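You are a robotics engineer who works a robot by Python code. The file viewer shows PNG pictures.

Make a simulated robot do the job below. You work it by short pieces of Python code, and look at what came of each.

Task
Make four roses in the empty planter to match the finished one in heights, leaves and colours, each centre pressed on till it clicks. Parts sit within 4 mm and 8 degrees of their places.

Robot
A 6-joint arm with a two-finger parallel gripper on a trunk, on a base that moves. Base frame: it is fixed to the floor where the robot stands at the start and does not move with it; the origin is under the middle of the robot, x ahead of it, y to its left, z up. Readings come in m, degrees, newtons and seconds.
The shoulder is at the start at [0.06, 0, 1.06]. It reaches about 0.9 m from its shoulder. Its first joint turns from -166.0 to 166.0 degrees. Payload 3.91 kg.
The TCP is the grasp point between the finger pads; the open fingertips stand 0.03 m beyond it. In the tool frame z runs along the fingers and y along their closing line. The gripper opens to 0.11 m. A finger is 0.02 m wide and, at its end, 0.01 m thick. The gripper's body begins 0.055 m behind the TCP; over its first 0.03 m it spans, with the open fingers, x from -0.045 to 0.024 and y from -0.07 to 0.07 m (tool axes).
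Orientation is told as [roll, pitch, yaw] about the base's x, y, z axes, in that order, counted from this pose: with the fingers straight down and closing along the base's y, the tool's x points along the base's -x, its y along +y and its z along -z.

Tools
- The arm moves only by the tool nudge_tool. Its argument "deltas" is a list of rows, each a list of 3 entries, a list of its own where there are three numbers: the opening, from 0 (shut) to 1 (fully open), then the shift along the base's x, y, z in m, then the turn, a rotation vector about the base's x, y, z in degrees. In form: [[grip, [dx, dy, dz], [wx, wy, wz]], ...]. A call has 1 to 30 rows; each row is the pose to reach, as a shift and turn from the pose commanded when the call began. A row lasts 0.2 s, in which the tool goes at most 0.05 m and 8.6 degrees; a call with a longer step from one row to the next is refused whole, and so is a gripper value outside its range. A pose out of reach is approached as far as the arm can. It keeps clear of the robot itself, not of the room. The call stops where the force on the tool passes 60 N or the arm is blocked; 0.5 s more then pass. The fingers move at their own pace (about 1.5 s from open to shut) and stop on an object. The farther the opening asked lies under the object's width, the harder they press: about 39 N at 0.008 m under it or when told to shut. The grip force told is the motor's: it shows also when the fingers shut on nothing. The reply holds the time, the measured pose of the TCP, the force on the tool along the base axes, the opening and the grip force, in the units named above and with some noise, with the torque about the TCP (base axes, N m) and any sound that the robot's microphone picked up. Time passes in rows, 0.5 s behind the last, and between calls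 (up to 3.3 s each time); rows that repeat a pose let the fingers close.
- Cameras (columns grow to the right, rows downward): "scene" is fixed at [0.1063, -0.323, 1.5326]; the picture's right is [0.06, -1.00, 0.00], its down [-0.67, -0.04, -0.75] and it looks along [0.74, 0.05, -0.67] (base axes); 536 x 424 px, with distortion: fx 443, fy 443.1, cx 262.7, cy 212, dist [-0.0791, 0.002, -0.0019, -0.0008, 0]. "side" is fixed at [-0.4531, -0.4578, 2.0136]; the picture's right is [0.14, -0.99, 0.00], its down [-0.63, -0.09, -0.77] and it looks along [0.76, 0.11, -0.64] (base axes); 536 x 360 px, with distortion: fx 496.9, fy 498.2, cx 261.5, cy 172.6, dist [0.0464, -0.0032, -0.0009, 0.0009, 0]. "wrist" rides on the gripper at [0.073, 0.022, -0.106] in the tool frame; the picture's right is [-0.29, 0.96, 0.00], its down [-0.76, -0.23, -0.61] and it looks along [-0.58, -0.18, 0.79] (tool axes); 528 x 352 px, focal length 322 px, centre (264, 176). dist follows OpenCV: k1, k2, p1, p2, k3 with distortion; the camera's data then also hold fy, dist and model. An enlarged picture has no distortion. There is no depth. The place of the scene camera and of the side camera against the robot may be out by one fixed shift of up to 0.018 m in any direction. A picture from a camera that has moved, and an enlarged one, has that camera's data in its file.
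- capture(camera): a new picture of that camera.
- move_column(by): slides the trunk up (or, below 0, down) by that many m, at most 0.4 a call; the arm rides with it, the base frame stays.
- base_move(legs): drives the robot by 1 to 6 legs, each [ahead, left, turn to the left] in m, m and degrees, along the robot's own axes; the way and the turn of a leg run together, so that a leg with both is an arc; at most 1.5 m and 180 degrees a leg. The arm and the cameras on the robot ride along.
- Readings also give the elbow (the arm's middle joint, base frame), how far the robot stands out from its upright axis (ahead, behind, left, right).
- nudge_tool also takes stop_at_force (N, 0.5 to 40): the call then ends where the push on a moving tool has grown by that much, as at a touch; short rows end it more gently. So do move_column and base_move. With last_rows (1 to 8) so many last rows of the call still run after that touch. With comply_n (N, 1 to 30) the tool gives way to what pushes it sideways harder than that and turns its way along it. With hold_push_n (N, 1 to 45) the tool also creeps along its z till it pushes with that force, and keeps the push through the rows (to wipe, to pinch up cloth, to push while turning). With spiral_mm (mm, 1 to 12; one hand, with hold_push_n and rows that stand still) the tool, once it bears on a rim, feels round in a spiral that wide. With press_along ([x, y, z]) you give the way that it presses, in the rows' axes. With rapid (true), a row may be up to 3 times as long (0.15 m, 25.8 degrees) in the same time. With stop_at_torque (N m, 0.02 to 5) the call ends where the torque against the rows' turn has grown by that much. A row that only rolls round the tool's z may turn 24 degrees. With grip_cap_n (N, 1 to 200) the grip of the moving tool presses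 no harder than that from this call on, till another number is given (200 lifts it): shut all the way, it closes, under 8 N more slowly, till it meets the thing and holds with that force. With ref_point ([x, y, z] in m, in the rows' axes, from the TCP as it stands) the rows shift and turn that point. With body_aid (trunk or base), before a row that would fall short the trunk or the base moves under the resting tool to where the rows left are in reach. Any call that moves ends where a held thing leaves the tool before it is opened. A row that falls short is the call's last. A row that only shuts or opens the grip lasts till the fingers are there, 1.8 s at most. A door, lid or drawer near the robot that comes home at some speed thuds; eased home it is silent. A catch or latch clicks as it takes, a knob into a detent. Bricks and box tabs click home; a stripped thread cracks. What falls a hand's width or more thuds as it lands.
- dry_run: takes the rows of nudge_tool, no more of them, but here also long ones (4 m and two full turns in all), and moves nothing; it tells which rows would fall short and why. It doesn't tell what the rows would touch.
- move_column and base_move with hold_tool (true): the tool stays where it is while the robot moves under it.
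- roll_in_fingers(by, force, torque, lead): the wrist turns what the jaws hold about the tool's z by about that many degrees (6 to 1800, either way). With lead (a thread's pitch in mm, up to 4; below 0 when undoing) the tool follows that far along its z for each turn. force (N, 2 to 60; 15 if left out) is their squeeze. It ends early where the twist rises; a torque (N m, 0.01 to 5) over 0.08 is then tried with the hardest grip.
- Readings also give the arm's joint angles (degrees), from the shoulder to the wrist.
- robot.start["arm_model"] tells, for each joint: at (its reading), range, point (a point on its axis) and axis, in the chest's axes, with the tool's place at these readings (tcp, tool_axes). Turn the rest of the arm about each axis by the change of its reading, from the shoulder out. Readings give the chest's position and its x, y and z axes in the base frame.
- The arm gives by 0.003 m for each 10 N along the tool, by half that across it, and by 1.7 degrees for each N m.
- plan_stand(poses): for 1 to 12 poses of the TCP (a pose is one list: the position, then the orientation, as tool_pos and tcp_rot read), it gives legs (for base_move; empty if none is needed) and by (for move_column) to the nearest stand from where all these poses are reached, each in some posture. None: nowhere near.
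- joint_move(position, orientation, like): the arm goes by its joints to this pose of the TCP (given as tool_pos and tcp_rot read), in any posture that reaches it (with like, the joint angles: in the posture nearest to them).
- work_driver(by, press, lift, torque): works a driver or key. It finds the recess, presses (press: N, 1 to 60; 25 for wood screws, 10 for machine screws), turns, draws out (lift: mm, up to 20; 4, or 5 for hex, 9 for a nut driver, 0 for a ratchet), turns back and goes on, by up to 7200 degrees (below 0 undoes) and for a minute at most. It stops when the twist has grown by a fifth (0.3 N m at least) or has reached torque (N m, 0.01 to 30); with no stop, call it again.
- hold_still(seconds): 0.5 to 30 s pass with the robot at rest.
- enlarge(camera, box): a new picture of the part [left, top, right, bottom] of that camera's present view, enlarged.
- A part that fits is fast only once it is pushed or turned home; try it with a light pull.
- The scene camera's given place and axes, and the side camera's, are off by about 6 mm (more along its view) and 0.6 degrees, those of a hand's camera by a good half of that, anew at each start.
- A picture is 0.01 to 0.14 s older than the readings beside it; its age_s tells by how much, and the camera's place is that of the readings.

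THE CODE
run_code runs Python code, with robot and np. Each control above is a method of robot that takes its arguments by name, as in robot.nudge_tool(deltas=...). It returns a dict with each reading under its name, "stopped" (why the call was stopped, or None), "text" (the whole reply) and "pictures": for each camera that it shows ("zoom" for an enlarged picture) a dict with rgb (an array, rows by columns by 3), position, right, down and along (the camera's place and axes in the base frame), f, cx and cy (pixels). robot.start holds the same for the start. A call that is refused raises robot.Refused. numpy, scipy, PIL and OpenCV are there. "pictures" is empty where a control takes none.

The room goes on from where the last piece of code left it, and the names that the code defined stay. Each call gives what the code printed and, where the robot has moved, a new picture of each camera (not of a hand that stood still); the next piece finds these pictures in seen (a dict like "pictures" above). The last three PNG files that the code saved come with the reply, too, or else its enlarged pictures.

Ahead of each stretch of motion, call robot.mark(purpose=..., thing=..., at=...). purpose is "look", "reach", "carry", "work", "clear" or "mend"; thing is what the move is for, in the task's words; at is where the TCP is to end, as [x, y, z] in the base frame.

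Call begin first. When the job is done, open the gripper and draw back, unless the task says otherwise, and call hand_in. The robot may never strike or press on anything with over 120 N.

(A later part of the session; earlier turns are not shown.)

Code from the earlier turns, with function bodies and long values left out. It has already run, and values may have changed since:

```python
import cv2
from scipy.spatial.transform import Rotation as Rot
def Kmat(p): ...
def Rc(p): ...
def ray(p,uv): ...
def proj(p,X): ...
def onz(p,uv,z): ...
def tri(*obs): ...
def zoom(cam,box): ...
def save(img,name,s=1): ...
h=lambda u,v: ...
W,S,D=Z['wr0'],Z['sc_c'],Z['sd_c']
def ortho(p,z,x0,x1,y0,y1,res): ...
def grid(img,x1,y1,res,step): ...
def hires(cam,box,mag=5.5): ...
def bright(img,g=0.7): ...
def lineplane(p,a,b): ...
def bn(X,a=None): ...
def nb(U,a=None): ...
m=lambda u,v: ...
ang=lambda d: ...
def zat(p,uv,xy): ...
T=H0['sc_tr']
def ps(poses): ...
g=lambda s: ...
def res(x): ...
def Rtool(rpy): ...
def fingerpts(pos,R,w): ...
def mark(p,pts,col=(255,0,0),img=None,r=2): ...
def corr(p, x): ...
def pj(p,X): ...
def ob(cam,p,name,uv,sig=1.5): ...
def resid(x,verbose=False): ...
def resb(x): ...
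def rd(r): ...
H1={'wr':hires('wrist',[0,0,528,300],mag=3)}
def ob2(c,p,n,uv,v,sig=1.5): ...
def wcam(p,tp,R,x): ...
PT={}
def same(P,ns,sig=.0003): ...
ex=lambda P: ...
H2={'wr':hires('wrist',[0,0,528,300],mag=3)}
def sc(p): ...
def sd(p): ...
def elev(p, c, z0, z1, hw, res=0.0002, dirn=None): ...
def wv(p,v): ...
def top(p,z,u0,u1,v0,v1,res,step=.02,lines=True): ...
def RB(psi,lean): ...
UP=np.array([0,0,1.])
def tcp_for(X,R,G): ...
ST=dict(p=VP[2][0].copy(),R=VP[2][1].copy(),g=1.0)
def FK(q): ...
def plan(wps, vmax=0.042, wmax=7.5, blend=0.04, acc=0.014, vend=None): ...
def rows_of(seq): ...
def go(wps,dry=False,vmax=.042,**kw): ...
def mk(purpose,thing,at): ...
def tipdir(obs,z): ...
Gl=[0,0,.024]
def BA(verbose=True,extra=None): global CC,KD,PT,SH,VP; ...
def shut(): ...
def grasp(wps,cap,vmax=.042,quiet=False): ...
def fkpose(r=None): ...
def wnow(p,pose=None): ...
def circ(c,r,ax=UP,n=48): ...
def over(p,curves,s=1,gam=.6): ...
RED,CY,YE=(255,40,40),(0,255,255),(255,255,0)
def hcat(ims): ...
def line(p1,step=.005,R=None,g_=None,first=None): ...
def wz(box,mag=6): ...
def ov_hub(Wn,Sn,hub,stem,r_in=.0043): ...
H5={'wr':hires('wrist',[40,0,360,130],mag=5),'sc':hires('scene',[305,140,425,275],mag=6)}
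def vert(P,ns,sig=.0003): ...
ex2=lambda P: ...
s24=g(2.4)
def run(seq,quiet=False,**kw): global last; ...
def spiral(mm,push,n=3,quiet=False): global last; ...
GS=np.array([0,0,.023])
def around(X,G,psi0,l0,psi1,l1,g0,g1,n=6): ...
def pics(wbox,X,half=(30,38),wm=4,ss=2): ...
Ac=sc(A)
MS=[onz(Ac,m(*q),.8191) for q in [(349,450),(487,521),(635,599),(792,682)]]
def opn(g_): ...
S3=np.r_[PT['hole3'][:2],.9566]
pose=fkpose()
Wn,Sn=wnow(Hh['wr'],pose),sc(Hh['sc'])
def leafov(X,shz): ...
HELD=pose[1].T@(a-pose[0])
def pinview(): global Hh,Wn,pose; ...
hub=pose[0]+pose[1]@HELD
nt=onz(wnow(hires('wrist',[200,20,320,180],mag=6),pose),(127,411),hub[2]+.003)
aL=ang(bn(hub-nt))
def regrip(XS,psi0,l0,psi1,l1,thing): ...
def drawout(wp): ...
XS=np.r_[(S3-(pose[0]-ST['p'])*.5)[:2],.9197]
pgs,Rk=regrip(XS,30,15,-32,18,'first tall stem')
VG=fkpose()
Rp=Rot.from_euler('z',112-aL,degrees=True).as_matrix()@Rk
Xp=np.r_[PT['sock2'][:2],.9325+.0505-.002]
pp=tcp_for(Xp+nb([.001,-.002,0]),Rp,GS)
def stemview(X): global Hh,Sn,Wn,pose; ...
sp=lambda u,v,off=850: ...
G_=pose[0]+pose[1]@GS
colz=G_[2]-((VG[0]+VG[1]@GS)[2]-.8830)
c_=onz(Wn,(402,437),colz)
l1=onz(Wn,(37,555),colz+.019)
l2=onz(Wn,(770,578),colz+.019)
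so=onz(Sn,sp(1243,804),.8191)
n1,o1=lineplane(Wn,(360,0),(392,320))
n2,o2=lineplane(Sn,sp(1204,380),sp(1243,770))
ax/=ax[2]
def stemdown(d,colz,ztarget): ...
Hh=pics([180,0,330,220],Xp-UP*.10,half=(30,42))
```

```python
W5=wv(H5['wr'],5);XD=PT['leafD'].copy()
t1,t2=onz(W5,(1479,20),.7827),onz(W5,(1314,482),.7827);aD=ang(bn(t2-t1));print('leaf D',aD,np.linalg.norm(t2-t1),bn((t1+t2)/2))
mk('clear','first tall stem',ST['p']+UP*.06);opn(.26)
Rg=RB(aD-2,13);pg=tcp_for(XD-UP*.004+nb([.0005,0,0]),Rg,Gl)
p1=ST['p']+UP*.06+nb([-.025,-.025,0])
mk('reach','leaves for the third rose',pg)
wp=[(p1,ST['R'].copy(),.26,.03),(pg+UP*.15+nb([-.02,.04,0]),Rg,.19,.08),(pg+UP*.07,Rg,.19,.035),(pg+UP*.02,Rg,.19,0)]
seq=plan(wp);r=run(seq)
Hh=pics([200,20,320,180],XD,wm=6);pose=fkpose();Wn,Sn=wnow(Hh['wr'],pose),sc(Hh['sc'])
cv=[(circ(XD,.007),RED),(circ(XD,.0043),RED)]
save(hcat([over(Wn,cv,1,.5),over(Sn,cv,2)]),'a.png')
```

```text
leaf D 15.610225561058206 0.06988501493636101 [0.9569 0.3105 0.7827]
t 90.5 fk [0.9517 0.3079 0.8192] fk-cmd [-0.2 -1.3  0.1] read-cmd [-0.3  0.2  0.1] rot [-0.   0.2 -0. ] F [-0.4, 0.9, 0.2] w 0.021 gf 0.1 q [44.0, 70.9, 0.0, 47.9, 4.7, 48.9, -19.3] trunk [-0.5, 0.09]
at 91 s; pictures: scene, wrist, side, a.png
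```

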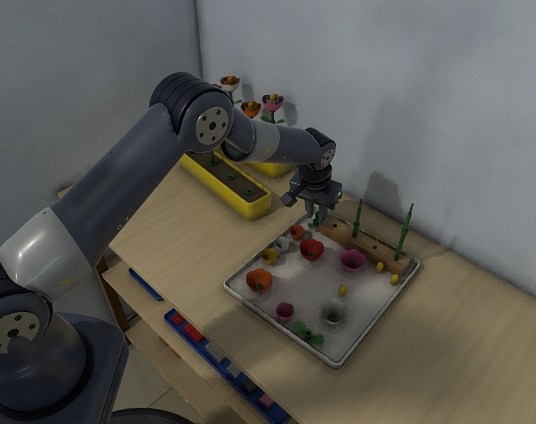

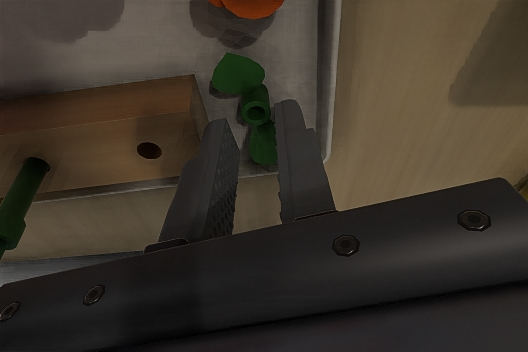

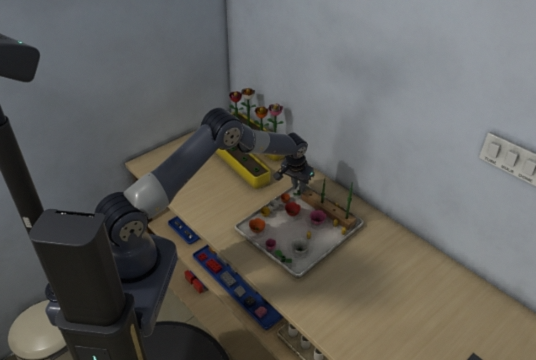

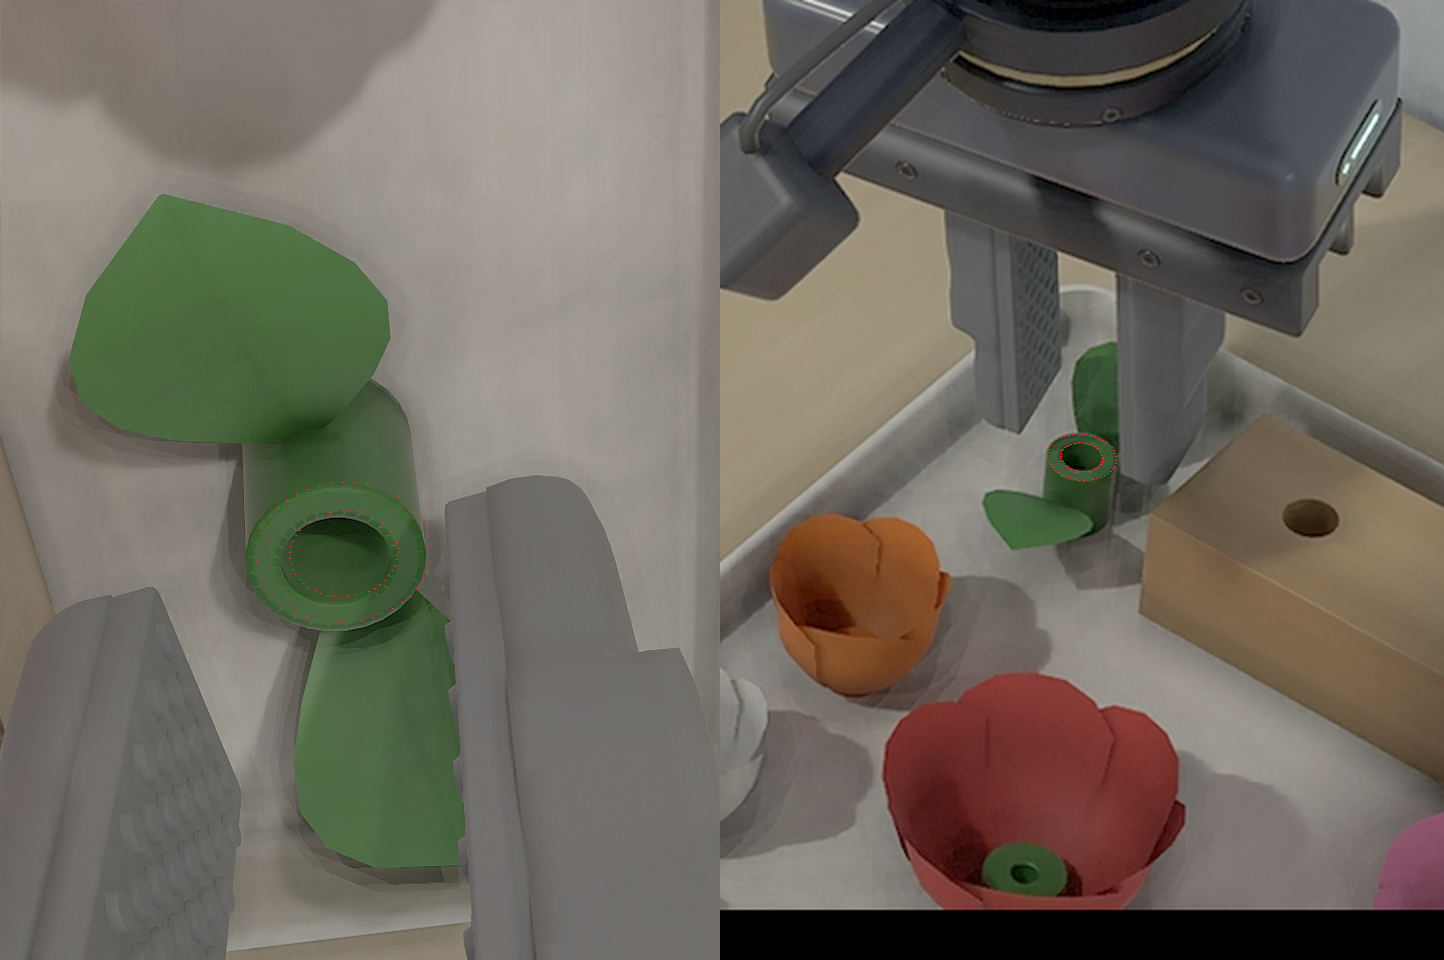

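```python
XDw=onz(Wn,(336,559),XD[2])
r=grasp([(pg+nb([0,.0005,0]),Rg,.19)],20);assert .011<r['width']<.016
VG=fkpose();HELD=VG[1].T@(XDw-VG[0]);HELD[1]=0
Ri=RB(33,13);SHZ=.8791;S2=PT['top2'].copy()
pi_=tcp_for(S2+UP*(.016+.004)+nb([.001,0,0]),Ri,HELD)
mk('carry','leaves onto the second short stem',pi_-UP*.076)
wp=[(pg+UP*.045,Rg,0,.015),(np.r_[(pg+nb([0,-.03,0]))[:2],pi_[2]+.02],RB(25,13),0,.05),(pi_+UP*.016,Ri,0,.014),(pi_,Ri,0)]
r=go(wp)
def leafview(X):
    global Hh,pose,Wn,Sn
    Hh=pics([200,20,320,180],X-UP*.02,wm=6);pose=fkpose();Wn,Sn=wnow(Hh['wr'],pose),sc(Hh['sc'])
    cv=leafov(X,SHZ);save(hcat([over(Wn,cv,1,.5),over(Sn,cv,2)]),'a.png')
leafview(S2)
```

```text
t 92.4 fk [0.9516 0.3102 0.7991] fk-cmd [-0.4  0.5 -0. ] read-cmd [-0.   1.8 -1.7] rot [-0.2  0.3  0. ] F [-0.1, 0.8, -0.2] w 0.0137 gf 19.0 q [43.7, 73.0, 0.0, 47.4, 4.4, 47.3, -19.0] trunk [-0.5, 0.09]
['mean force: [0.26, 0.08, 0.27]']
t 94.8 fk [0.9618 0.2005 0.9446] fk-cmd [-2.  -0.6  0.1] read-cmd [-1.2  1.2  0.4] rot [-0.1  0.2 -0.1] F [0.4, 0.1, 0.3] w 0.0137 gf 18.8 q [54.7, 66.6, 0.0, 33.3, 9.7, 71.4, -49.0] trunk [-0.5, 0.09]
at 95 s; pictures: scene, wrist, side, a.png
```

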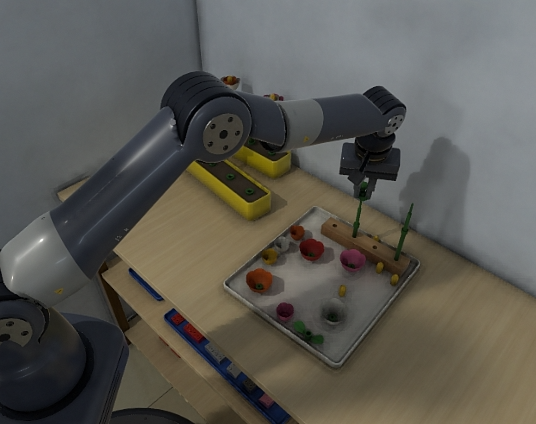

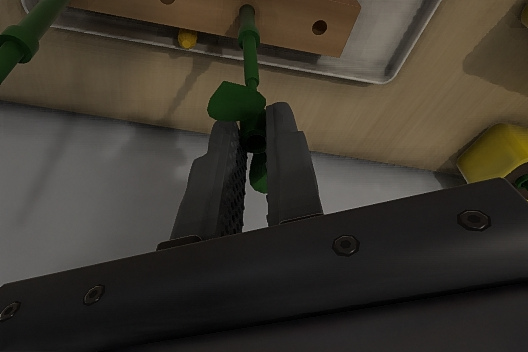

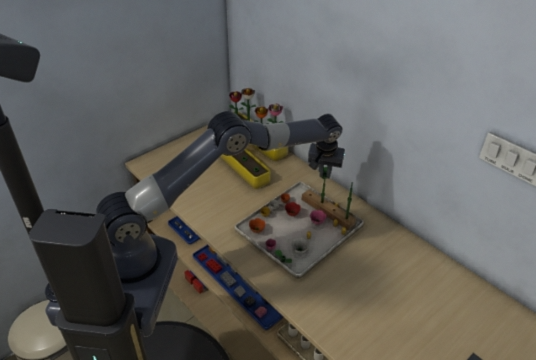

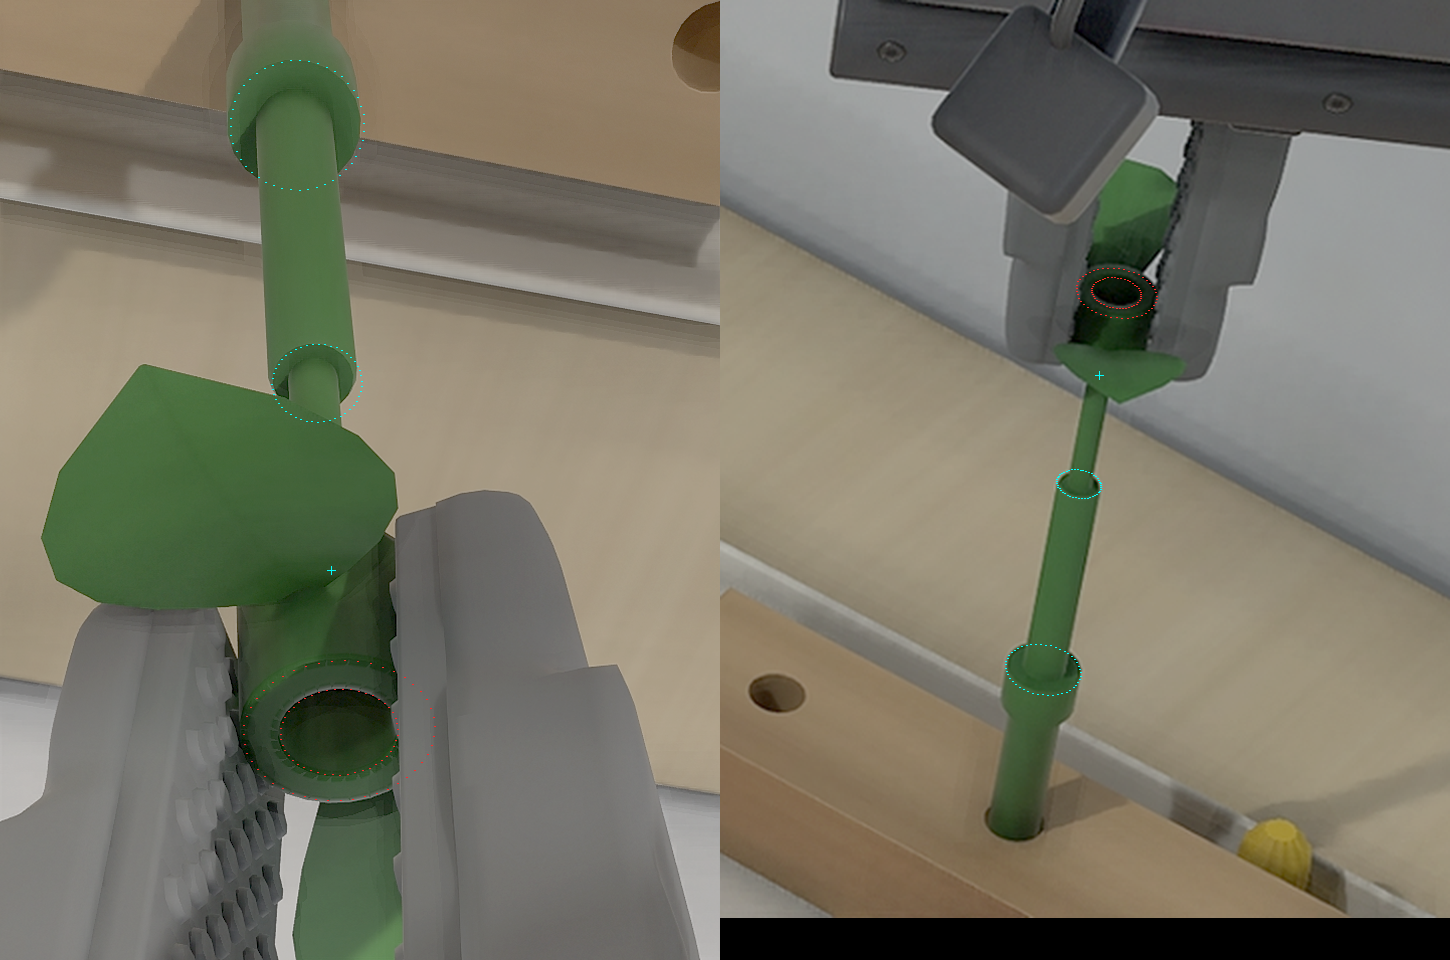

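```python
ob2('scene',Hh['sc'],'c4',sp(1279,829,720),5,1)
def leaf_to_pin(hubpx,shpx,tippx,bias=(0,0)):
    global HELD,aL
    hubz=(pose[0]+pose[1]@HELD)[2];a=onz(Wn,hubpx,hubz);b=onz(Wn,shpx,SHZ);print(bn(a),bn(b),bn(b-a)*1000)
    HELD=pose[1].T@(a-pose[0]);nt=onz(Wn,tippx,hubz+.003);aL=ang(bn(a-nt));print('leaf dir',aL,np.linalg.norm((a-nt)[:2]))
    d=np.r_[(b-a)[:2],0]+nb([bias[0],bias[1],0])
    seq=line(ST['p']+d-UP*(hubz-(SHZ+.016+.003)),step=.006,first=ST['p']+d*.8-UP*.002);seq[-1:]=[(seq[-1][0]+UP*.002,)+seq[-1][1:],seq[-1]]
    r=run(seq,stop_at_force=4);pinview()
def leaf_down(tippx,thing,k=.85):
    hub=pose[0]+pose[1]@HELD
    b=onz(Wn,s24(*tippx),SHZ+.026);d=np.r_[(b-hub)[:2],0]*k;print(bn(d)*1000)
    tgt=ST['p']+d-UP*(hub[2]-(SHZ-.0467+.016-.0005))
    seq=[(ST['p']+d,ST['R'],0)]+line(ST['p']+d-UP*.006,step=.002,first=ST['p']+d-UP*.001)+line(tgt,first=ST['p']+d-UP*.009)
    mk('work','leaves onto the '+thing,tgt);r=run(seq,stop_at_force=6);pinview();return r
leaf_to_pin((337,731),(311,383),(142,364),bias=(-.0007,-.0002))
```

```text
[0.9661 0.2031 0.9252] [0.9673 0.2035 0.8791] [  1.2476   0.3671 -46.138 ]
leaf dir 34.78534582603613 0.0349144293053968
t 96.6 fk [0.9633 0.2011 0.9181] fk-cmd [-1.1 -0.2  0.7] read-cmd [0.5 2.  1.2] rot [-0.2  0.2 -0.2] F [-0.3, 0.5, 0.1] w 0.0137 gf 18.5 q [54.6, 68.5, 0.0, 34.2, 9.8, 68.5, -49.3] trunk [-0.5, 0.09]
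hub [0.9676 0.2037 0.8987]
at 97 s; pictures: scene, wrist, side, a.png
```

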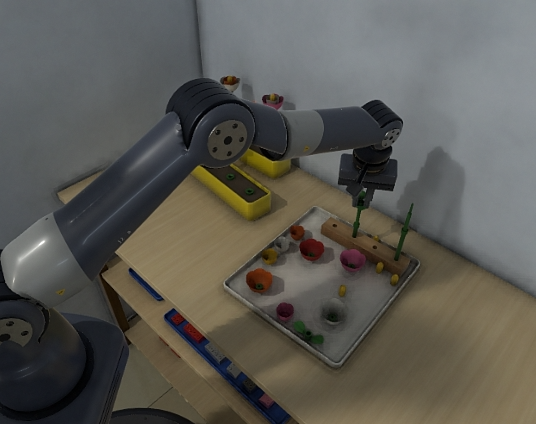

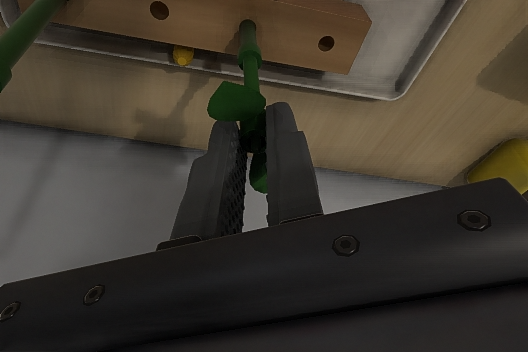

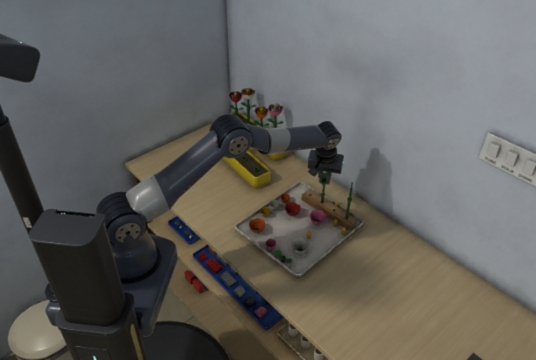

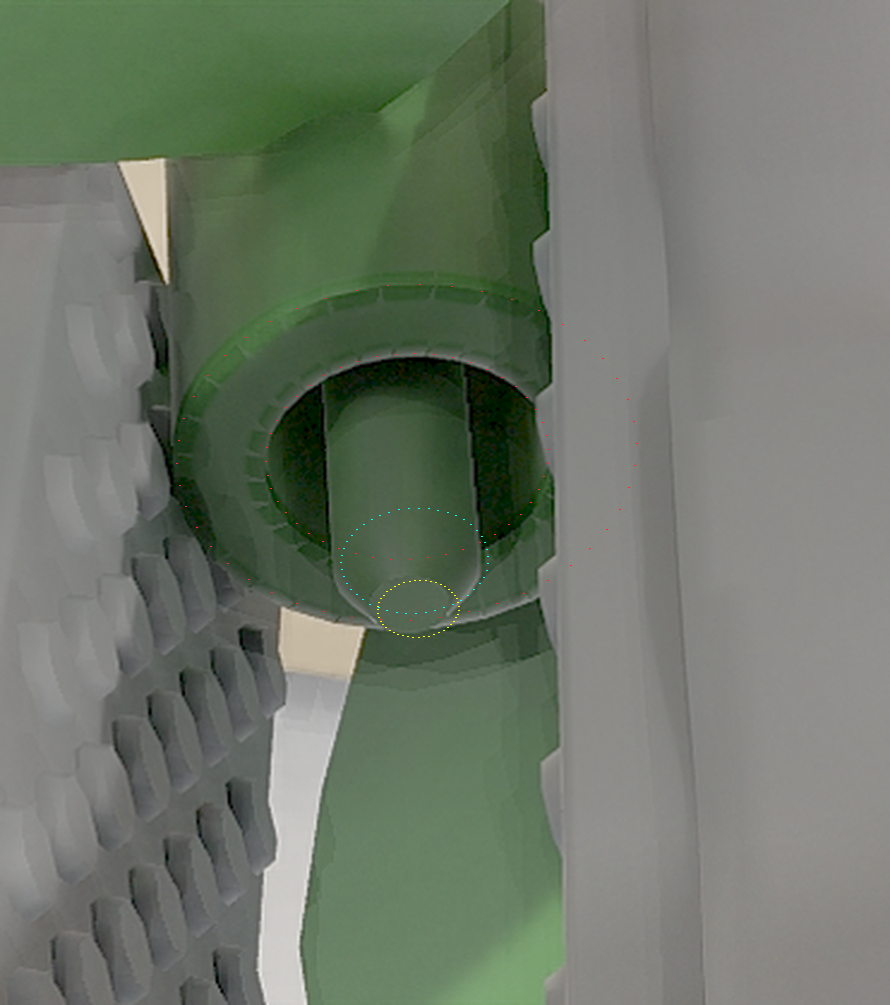

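```python
r=leaf_down((411,603),'second short stem')
hub=pose[0]+pose[1]@HELD
if hub[2]<.851:
    XS=np.r_[(S2-(pose[0]-ST['p'])*.5)[:2],.8692]
    pgs,Rk=regrip(XS,33,13,-32,18,'second short stem');VG=fkpose()
    Rp=Rot.from_euler('z',112-aL,degrees=True).as_matrix()@Rk
    Xp=np.r_[PT['sock3'][:2],.9305];pp=tcp_for(Xp+nb([.001,-.0005,0]),Rp,GS)
    mk('carry','second short stem with its leaves',pp-UP*.043)
    r=drawout([(pgs+UP*.085,Rk,0,.04),(pp+UP*.025+nb([-.003,-.05,0]),Rp,0,.03),(pp+UP*.015,Rp,0,.012),(pp,Rp,0)])
    stemview(Xp-UP*.06)
```

```text
[-0.1737 -0.2236  0.    ]
t 100.0 fk [0.9625 0.2013 0.8684] fk-cmd [-1.6  0.3  1.9] read-cmd [-0.7  1.8  2.3] rot [-0.2  0.2 -0.1] F [0.5, -0.3, 1.9] w 0.0137 gf 18.7 q [54.6, 72.2, 0.0, 35.6, 10.2, 63.5, -50.4] trunk [-0.5, 0.09]
hub [0.9668 0.2039 0.8491]
t 104.7 fk [0.9606 0.208  0.8919] fk-cmd [-1.5  0.3  0.9] read-cmd [-0.4  2.1 -0.3] rot [-0.   0.2 -0.2] F [0.2, -0.5, 0.2] w 0.0063 gf 35.8 q [49.1, 65.4, 0.0, 46.2, -9.4, 52.4, 28.8] trunk [-0.5, 0.09]
['mean force: [0.02, -0.13, -0.07]']
t 110.0 fk [0.8943 0.548  0.9522] fk-cmd [ 1.1 -0.5 -0.2] read-cmd [ 0.4  2.1 -0.3] rot [-0.2 -0.  -0.2] F [-0.8, 0.4, -0.8] w 0.0063 gf 36.2 q [23.6, 54.5, 0.0, 56.5, 10.1, 53.3, -32.6] trunk [-0.5, 0.09]
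at 110 s; pictures: scene, wrist, side, a.png
```

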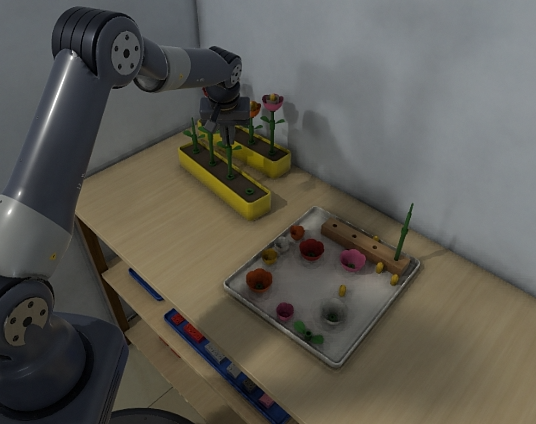

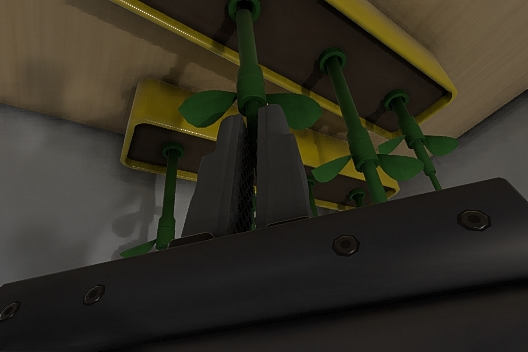

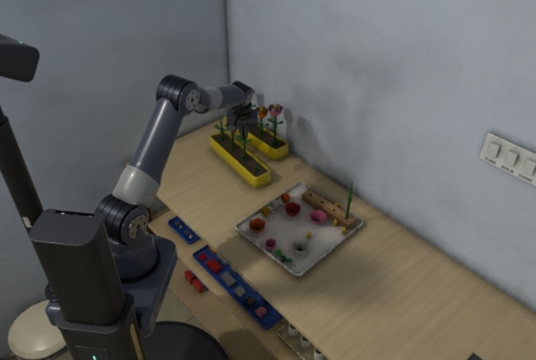

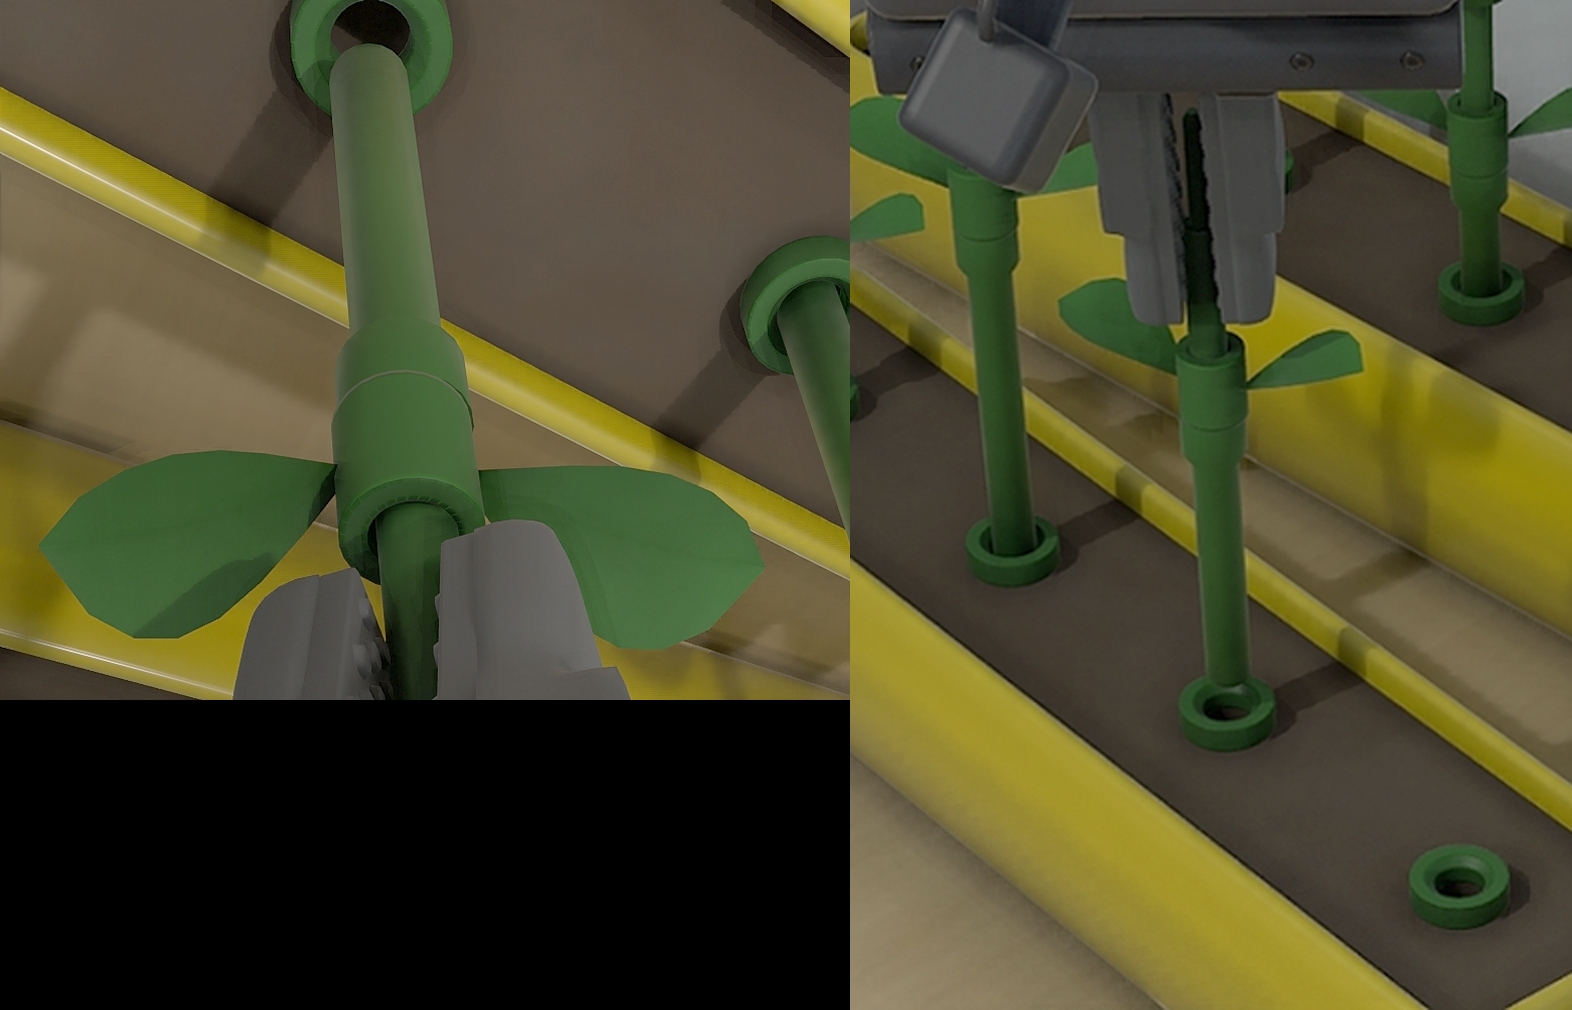

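```python
G_=pose[0]+pose[1]@GS;colz=G_[2]-((VG[0]+VG[1]@GS)[2]-.8324);print('G',bn(G_),'colz',colz)
l1=onz(Wn,(39,545),colz+.019);l2=onz(Wn,(765,566),colz+.019);print('leaves',ang(bn(l2-l1)),np.linalg.norm(l2-l1))
a=onz(Wn,(369,83),colz-.0665);b=onz(Wn,(372,45),.8191);print('wrist',bn(a),bn(b),bn(b-a)*1000)
a2=onz(Sn,sp(1228,677),colz-.0665);b2=onz(Sn,sp(1227,704),.8191);print('scene',bn(a2),bn(b2),bn(b2-a2)*1000)
d=np.r_[((b-a)*.6+(b2-a2)*.4)[:2],0];assert np.linalg.norm(d)<.004
r=stemdown(d,colz,.8515)
Hh=pics([180,0,330,220],Xp-UP*.08,half=(30,42))
save(hcat([elev(sc(Hh['sc']),PT['sock3'],.80,.92,.04,res=.00017),elev(Ac,MS[2],.80,.92,.04,res=.00017)]),'a.png')
```

```text
G [0.8994 0.553  0.9303] colz 0.892677102650696
leaves 111.9056905053385 0.0704801535928279
wrist [0.9005 0.5537 0.8262] [0.8991 0.5539 0.8191] [-1.4041  0.1704 -7.0771]
scene [0.8976 0.553  0.8262] [0.8969 0.5532 0.8191] [-0.6338  0.1588 -7.0771]
STOPPED stopped in row 15: the force on the tool changed by as much as was asked; the commanded pose now lies on the row's line, as far along as the tool got
t 113.5 fk [0.8924 0.548  0.9094] fk-cmd [ 0.3 -0.6  0. ] read-cmd [-0.9  2.9 -0.6] rot [-0.3 -0.  -0.3] F [0.9, -0.8, -0.1] w 0.0063 gf 35.9 q [23.5, 57.7, 0.0, 58.5, 10.7, 48.1, -33.5] trunk [-0.5, 0.09]
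collar z 0.8499059922289636
at 114 s; pictures: scene, wrist, side, a.png
```

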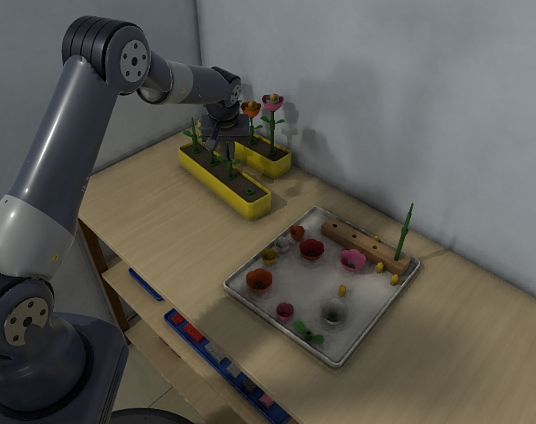

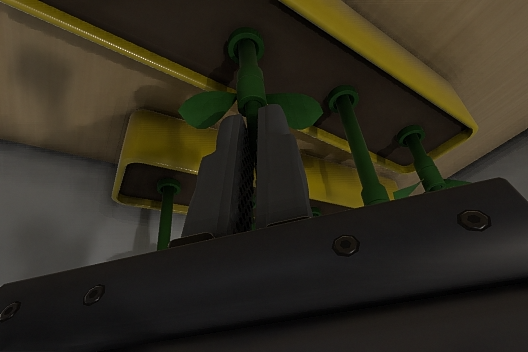

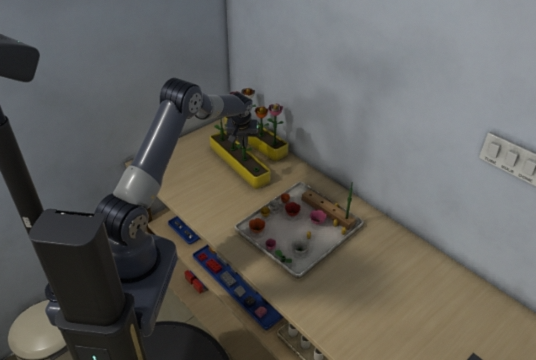

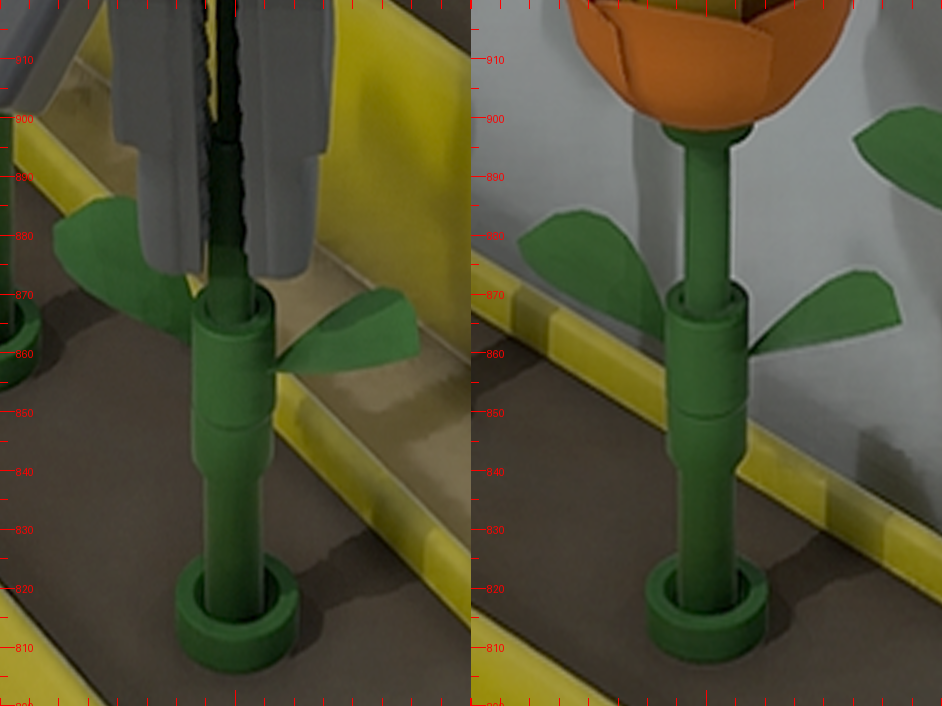

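```python
BA(verbose=False,extra=ex2);Tc=sc(T);W0=wv(W,0);W1,W2=wv(H1['wr'],1),wv(H2['wr'],2)
print({n:bn(PT[n]) for n in['leafA','c4','sock1','sock2','sock3','sock4','hole4']})
save(np.vstack([top(q,.776,.65,.73,.05,.20,.000125,step=.01) for q in (sc(S),W1)]),'a.png')
print(tri((W0,h(160,141)),(sc(S),h(752,778)),(W1,(207,126))))
```

```text
{'leafA': array([0.6988, 0.1165, 0.7798]), 'c4': array([1.001 , 0.1658, 0.7922]), 'sock1': array([0.9123, 0.7139, 0.8185]), 'sock2': array([0.9053, 0.6342, 0.8185]), 'sock3': array([0.898 , 0.5545, 0.8185]), 'sock4': array([0.8909, 0.4747, 0.8185]), 'hole4': array([0.9736, 0.0937, 0.7918])}
(array([ 0.5436, -0.4237,  0.7746]), [0.0009, 0.0001, 0.001])
at 114 s; pictures: a.png
```

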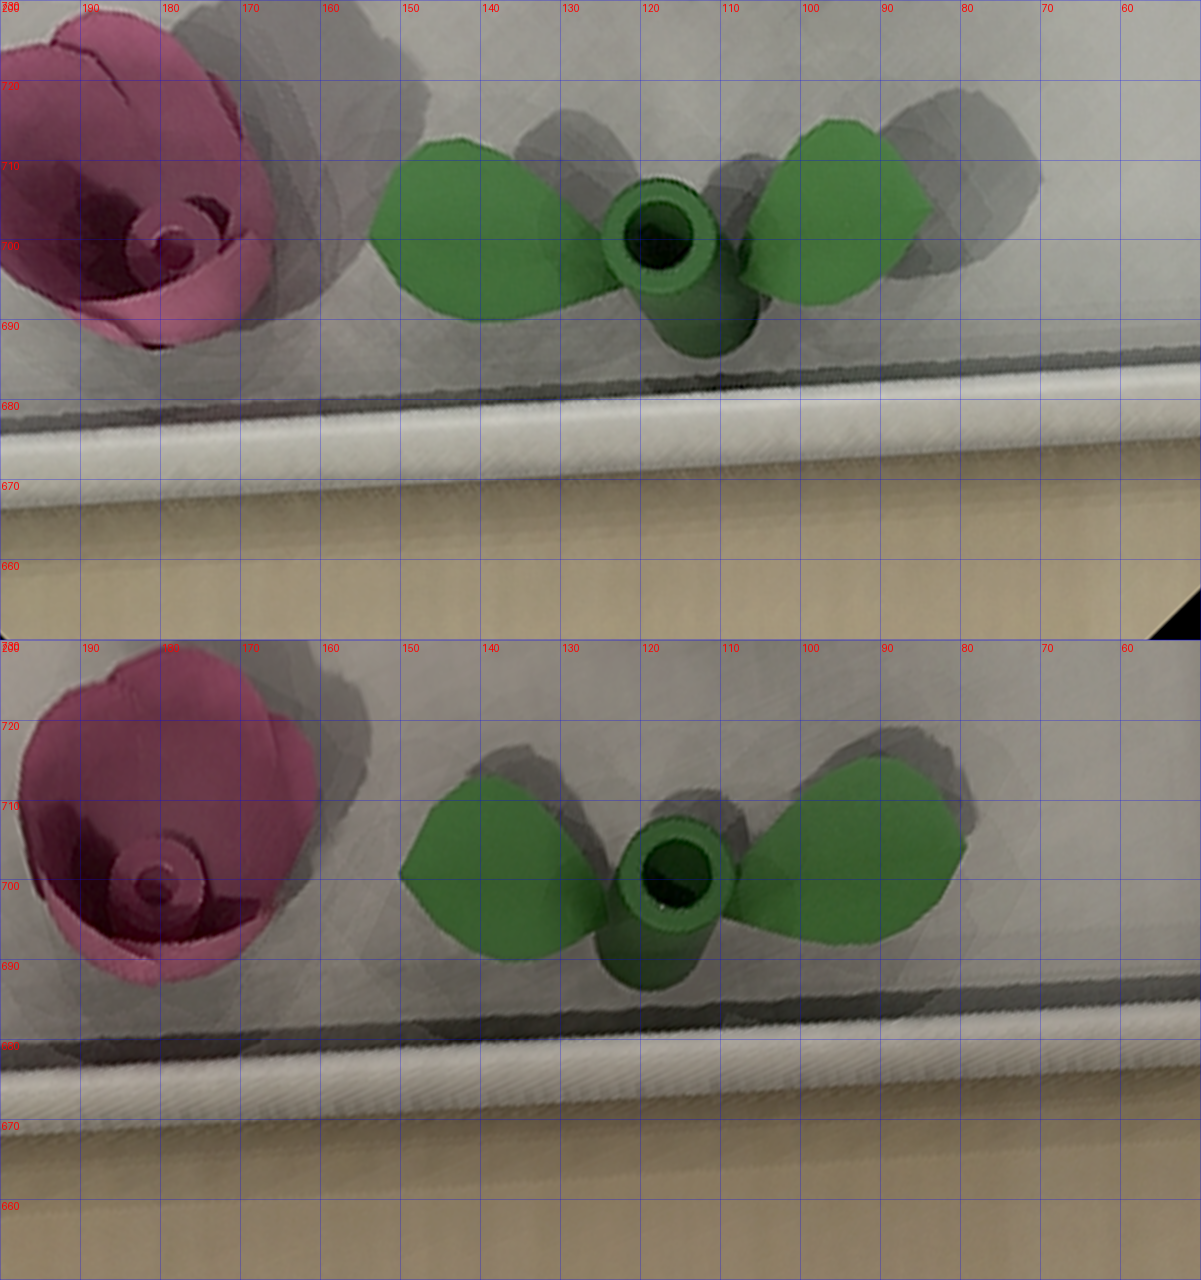

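```python
mk('clear','second short stem',ST['p']+UP*.06);opn(.26)
XA=PT['leafA'].copy();Rv=RB(93,0);TIP=np.array([0,0,.03])
pv=tcp_for(XA+UP*.008+nb([0,-.001,0]),Rv,TIP)
p1=ST['p']+UP*.06+nb([-.025,-.03,0])
mk('reach','leaves for the fourth rose',pv-UP*.018)
r=go([(p1,ST['R'].copy(),.26,.03),(pv+UP*.11+nb([.02,.06,0]),Rv,.18,.08),(pv+UP*.04,Rv,.18,.03),(pv,Rv,.18)])
Hh=pics([200,20,320,180],XA,wm=6);pose=fkpose();Wn,Sn=wnow(Hh['wr'],pose),sc(Hh['sc'])
cv=[(circ(XA,.007),RED),(circ(XA,.0043),RED)]
save(hcat([over(Wn,cv,1,.5),over(Sn,cv,2)]),'a.png')
```

```text
t 119.1 fk [0.6985 0.1166 0.8182] fk-cmd [-0.3  1.2  0.4] read-cmd [-0.2  2.5 -0.3] rot [-0.3 -0.2  0.1] F [-0.4, -0.1, -0.3] w 0.0195 gf 0.1 q [68.8, 52.5, 0.0, 89.1, 0.1, 38.0, -121.0] trunk [-0.5, 0.09]
at 119 s; pictures: scene, wrist, side, a.png
```

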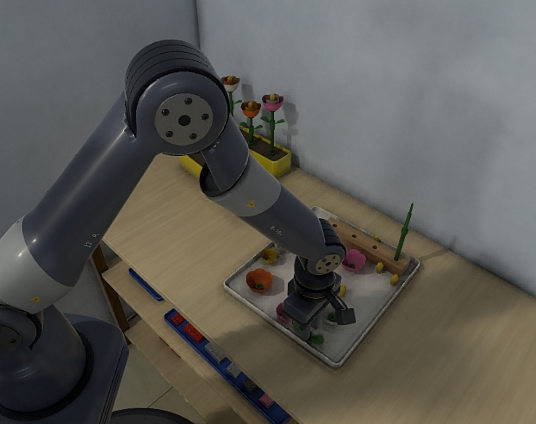

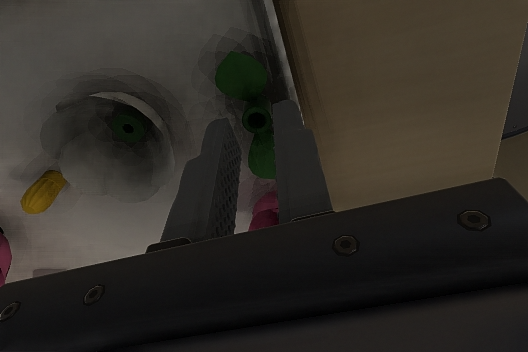

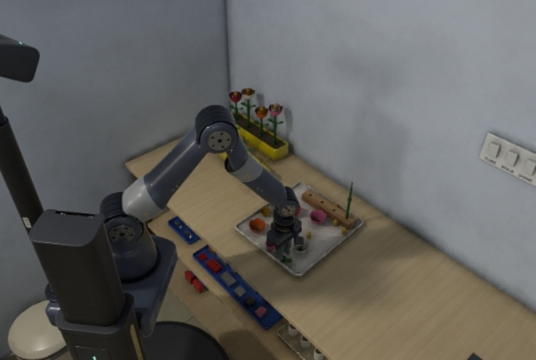

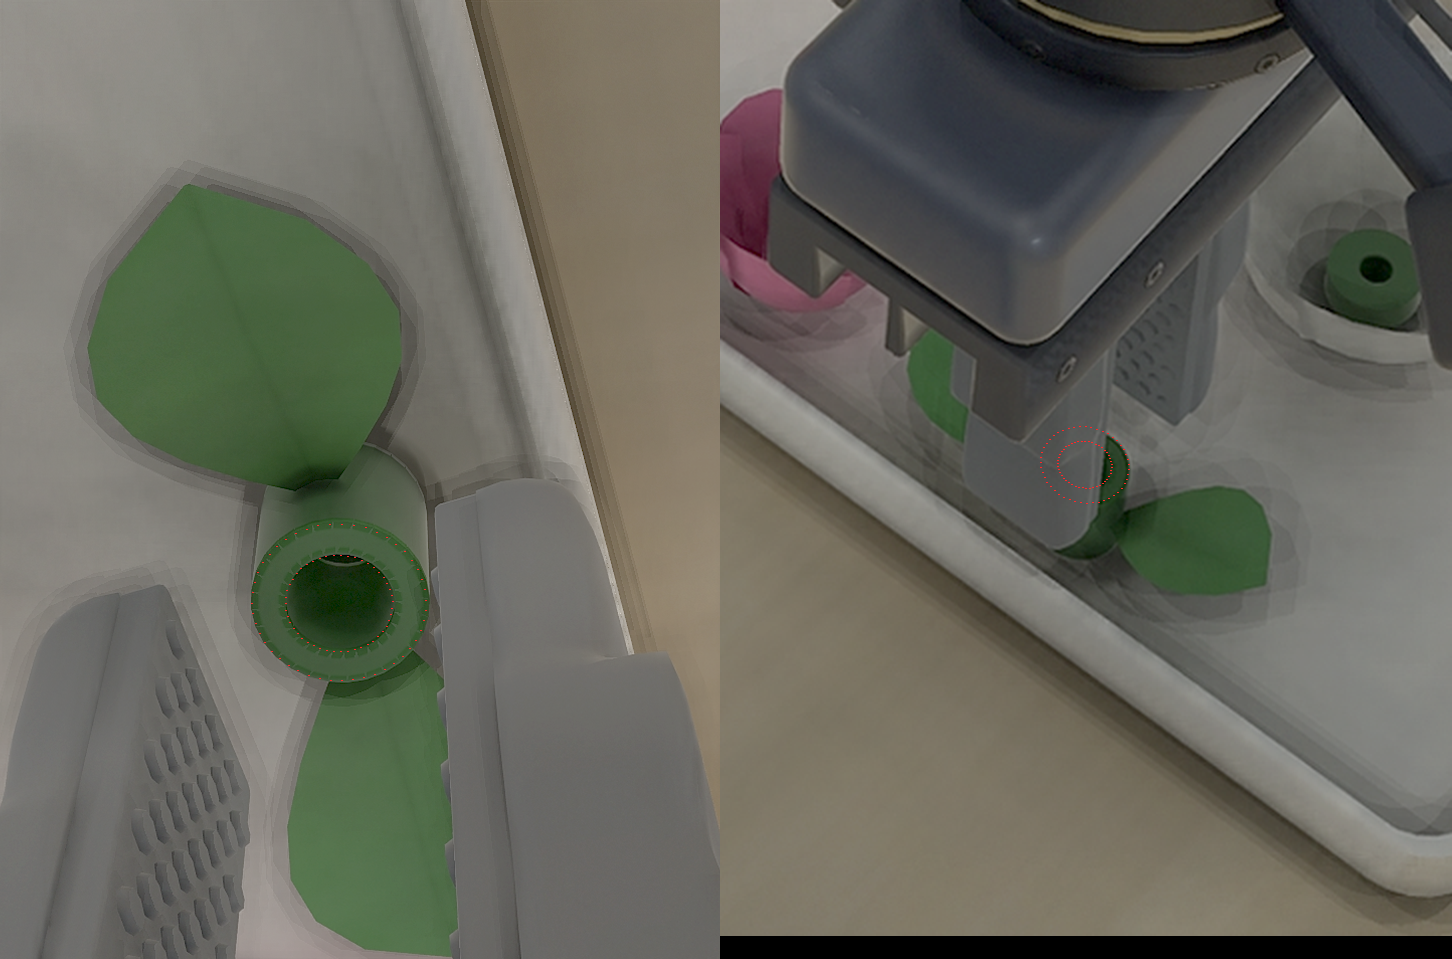

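```python
X1=XA+nb([0,-.001,0])-UP*.0032;sh=nb([.0055,.0003,0])
seq=line(tcp_for(X1,Rv,TIP),step=.004)+[(tcp_for(X1+sh*k,Rv,TIP),Rv,.18) for k in(.1,.55,1)]
Rg=RB(93,17);XG=XA+sh+nb([0,-.001,0])-UP*.0045
for k in (.25,.5,.75,1):
    R_=RB(93,17*k);seq.append((tcp_for(XG+UP*.0073*(1-k),R_,Gl),R_,.18))
r=run(seq,stop_at_force=4)
if not r['stopped']:
    r=run(shut(),grip_cap_n=20)
pg=ST['p'].copy();VG=fkpose()
Hh=pics([200,20,320,180],XA,wm=6);pose=fkpose();Wn,Sn=wnow(Hh['wr'],pose),sc(Hh['sc'])
cv=[(circ(XA+sh,.007),RED),(circ(XA+sh,.0043),RED)]
save(hcat([over(Wn,cv,1,.5),over(Sn,cv,2)]),'a.png')
```

```text
STOPPED stopped in row 5: the force on the tool changed by as much as was asked; the commanded pose now lies on the row's line, as far along as the tool got
t 120.5 fk [0.698  0.1175 0.8087] fk-cmd [-0.1  2.1  2.1] read-cmd [0.7 1.5 2.5] rot [-0.4 -0.2  0.2] F [0.1, -2.1, 2.2] w 0.0192 gf 0.0 q [68.7, 53.7, 0.0, 89.1, 0.0, 36.8, -120.9] trunk [-0.5, 0.09]
at 120 s; pictures: scene, wrist, side, a.png
```

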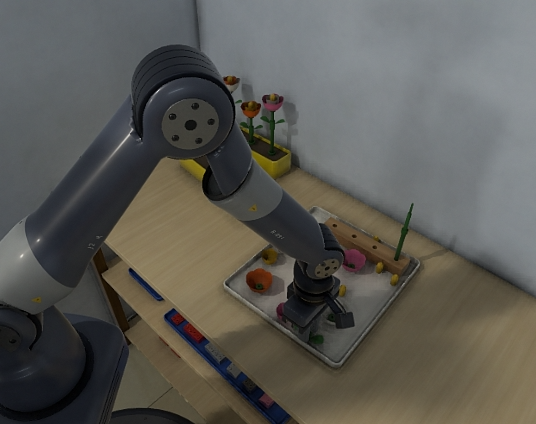

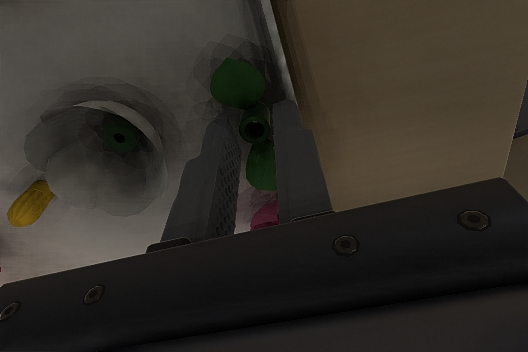

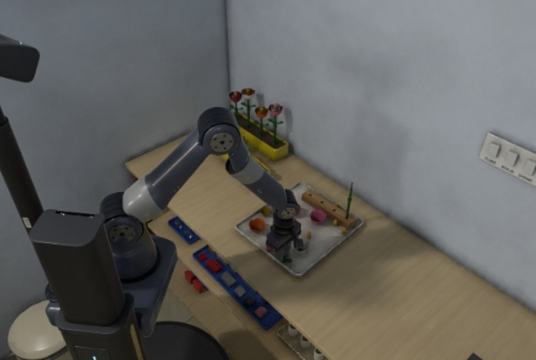

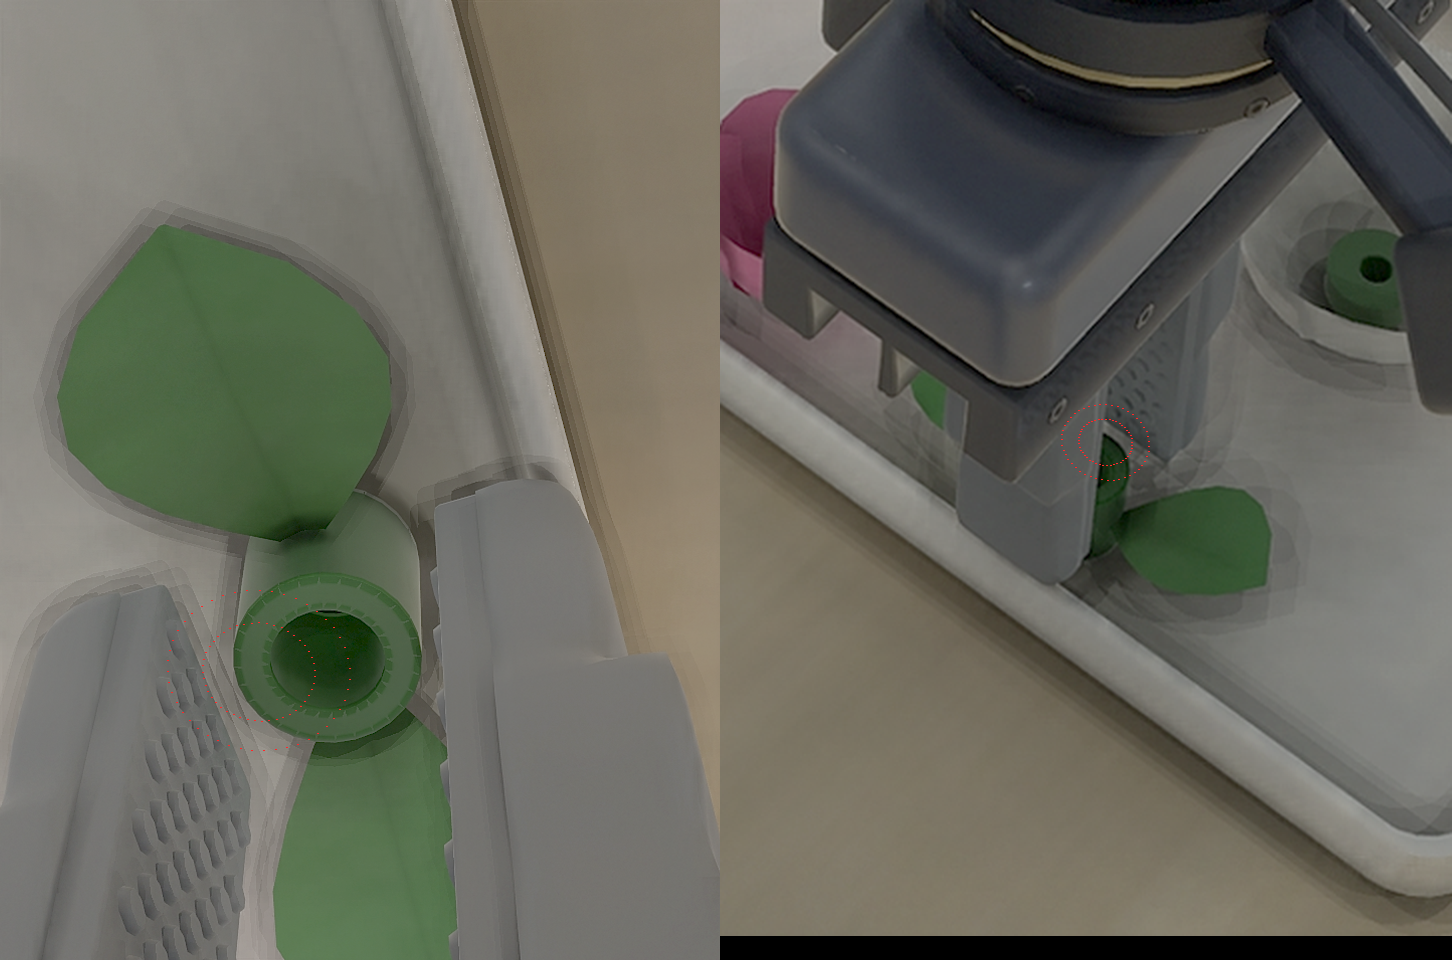

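```python
p0=ST['p'].copy()
seq=[(p0+nb([du,0,dz])*.001,Rv,.18) for du,dz in[(0.3,1.4),(1.8,1.4),(3.2,1.0),(4.5,.2),(5.7,-.8),(6,-1.5)]]
r=run(seq,stop_at_force=4)
Hh=pics([200,20,320,180],XA,wm=6);pose=fkpose();Wn,Sn=wnow(Hh['wr'],pose),sc(Hh['sc'])
cv=[(circ(XA,.007),RED),(circ(XA,.0043),RED)]
save(hcat([over(Wn,cv,1,.5),over(Sn,cv,2)]),'a.png')
```

```text
t 122.1 fk [0.703  0.1178 0.8049] fk-cmd [-1.   2.4 -0.2] read-cmd [-0.7  2.7  0.7] rot [-0.3 -0.2  0.1] F [-1.4, 0.0, 0.1] w 0.0196 gf 0.0 q [68.4, 54.6, 0.0, 88.0, 0.1, 37.1, -120.6] trunk [-0.5, 0.09]
at 122 s; pictures: scene, wrist, side, a.png
```

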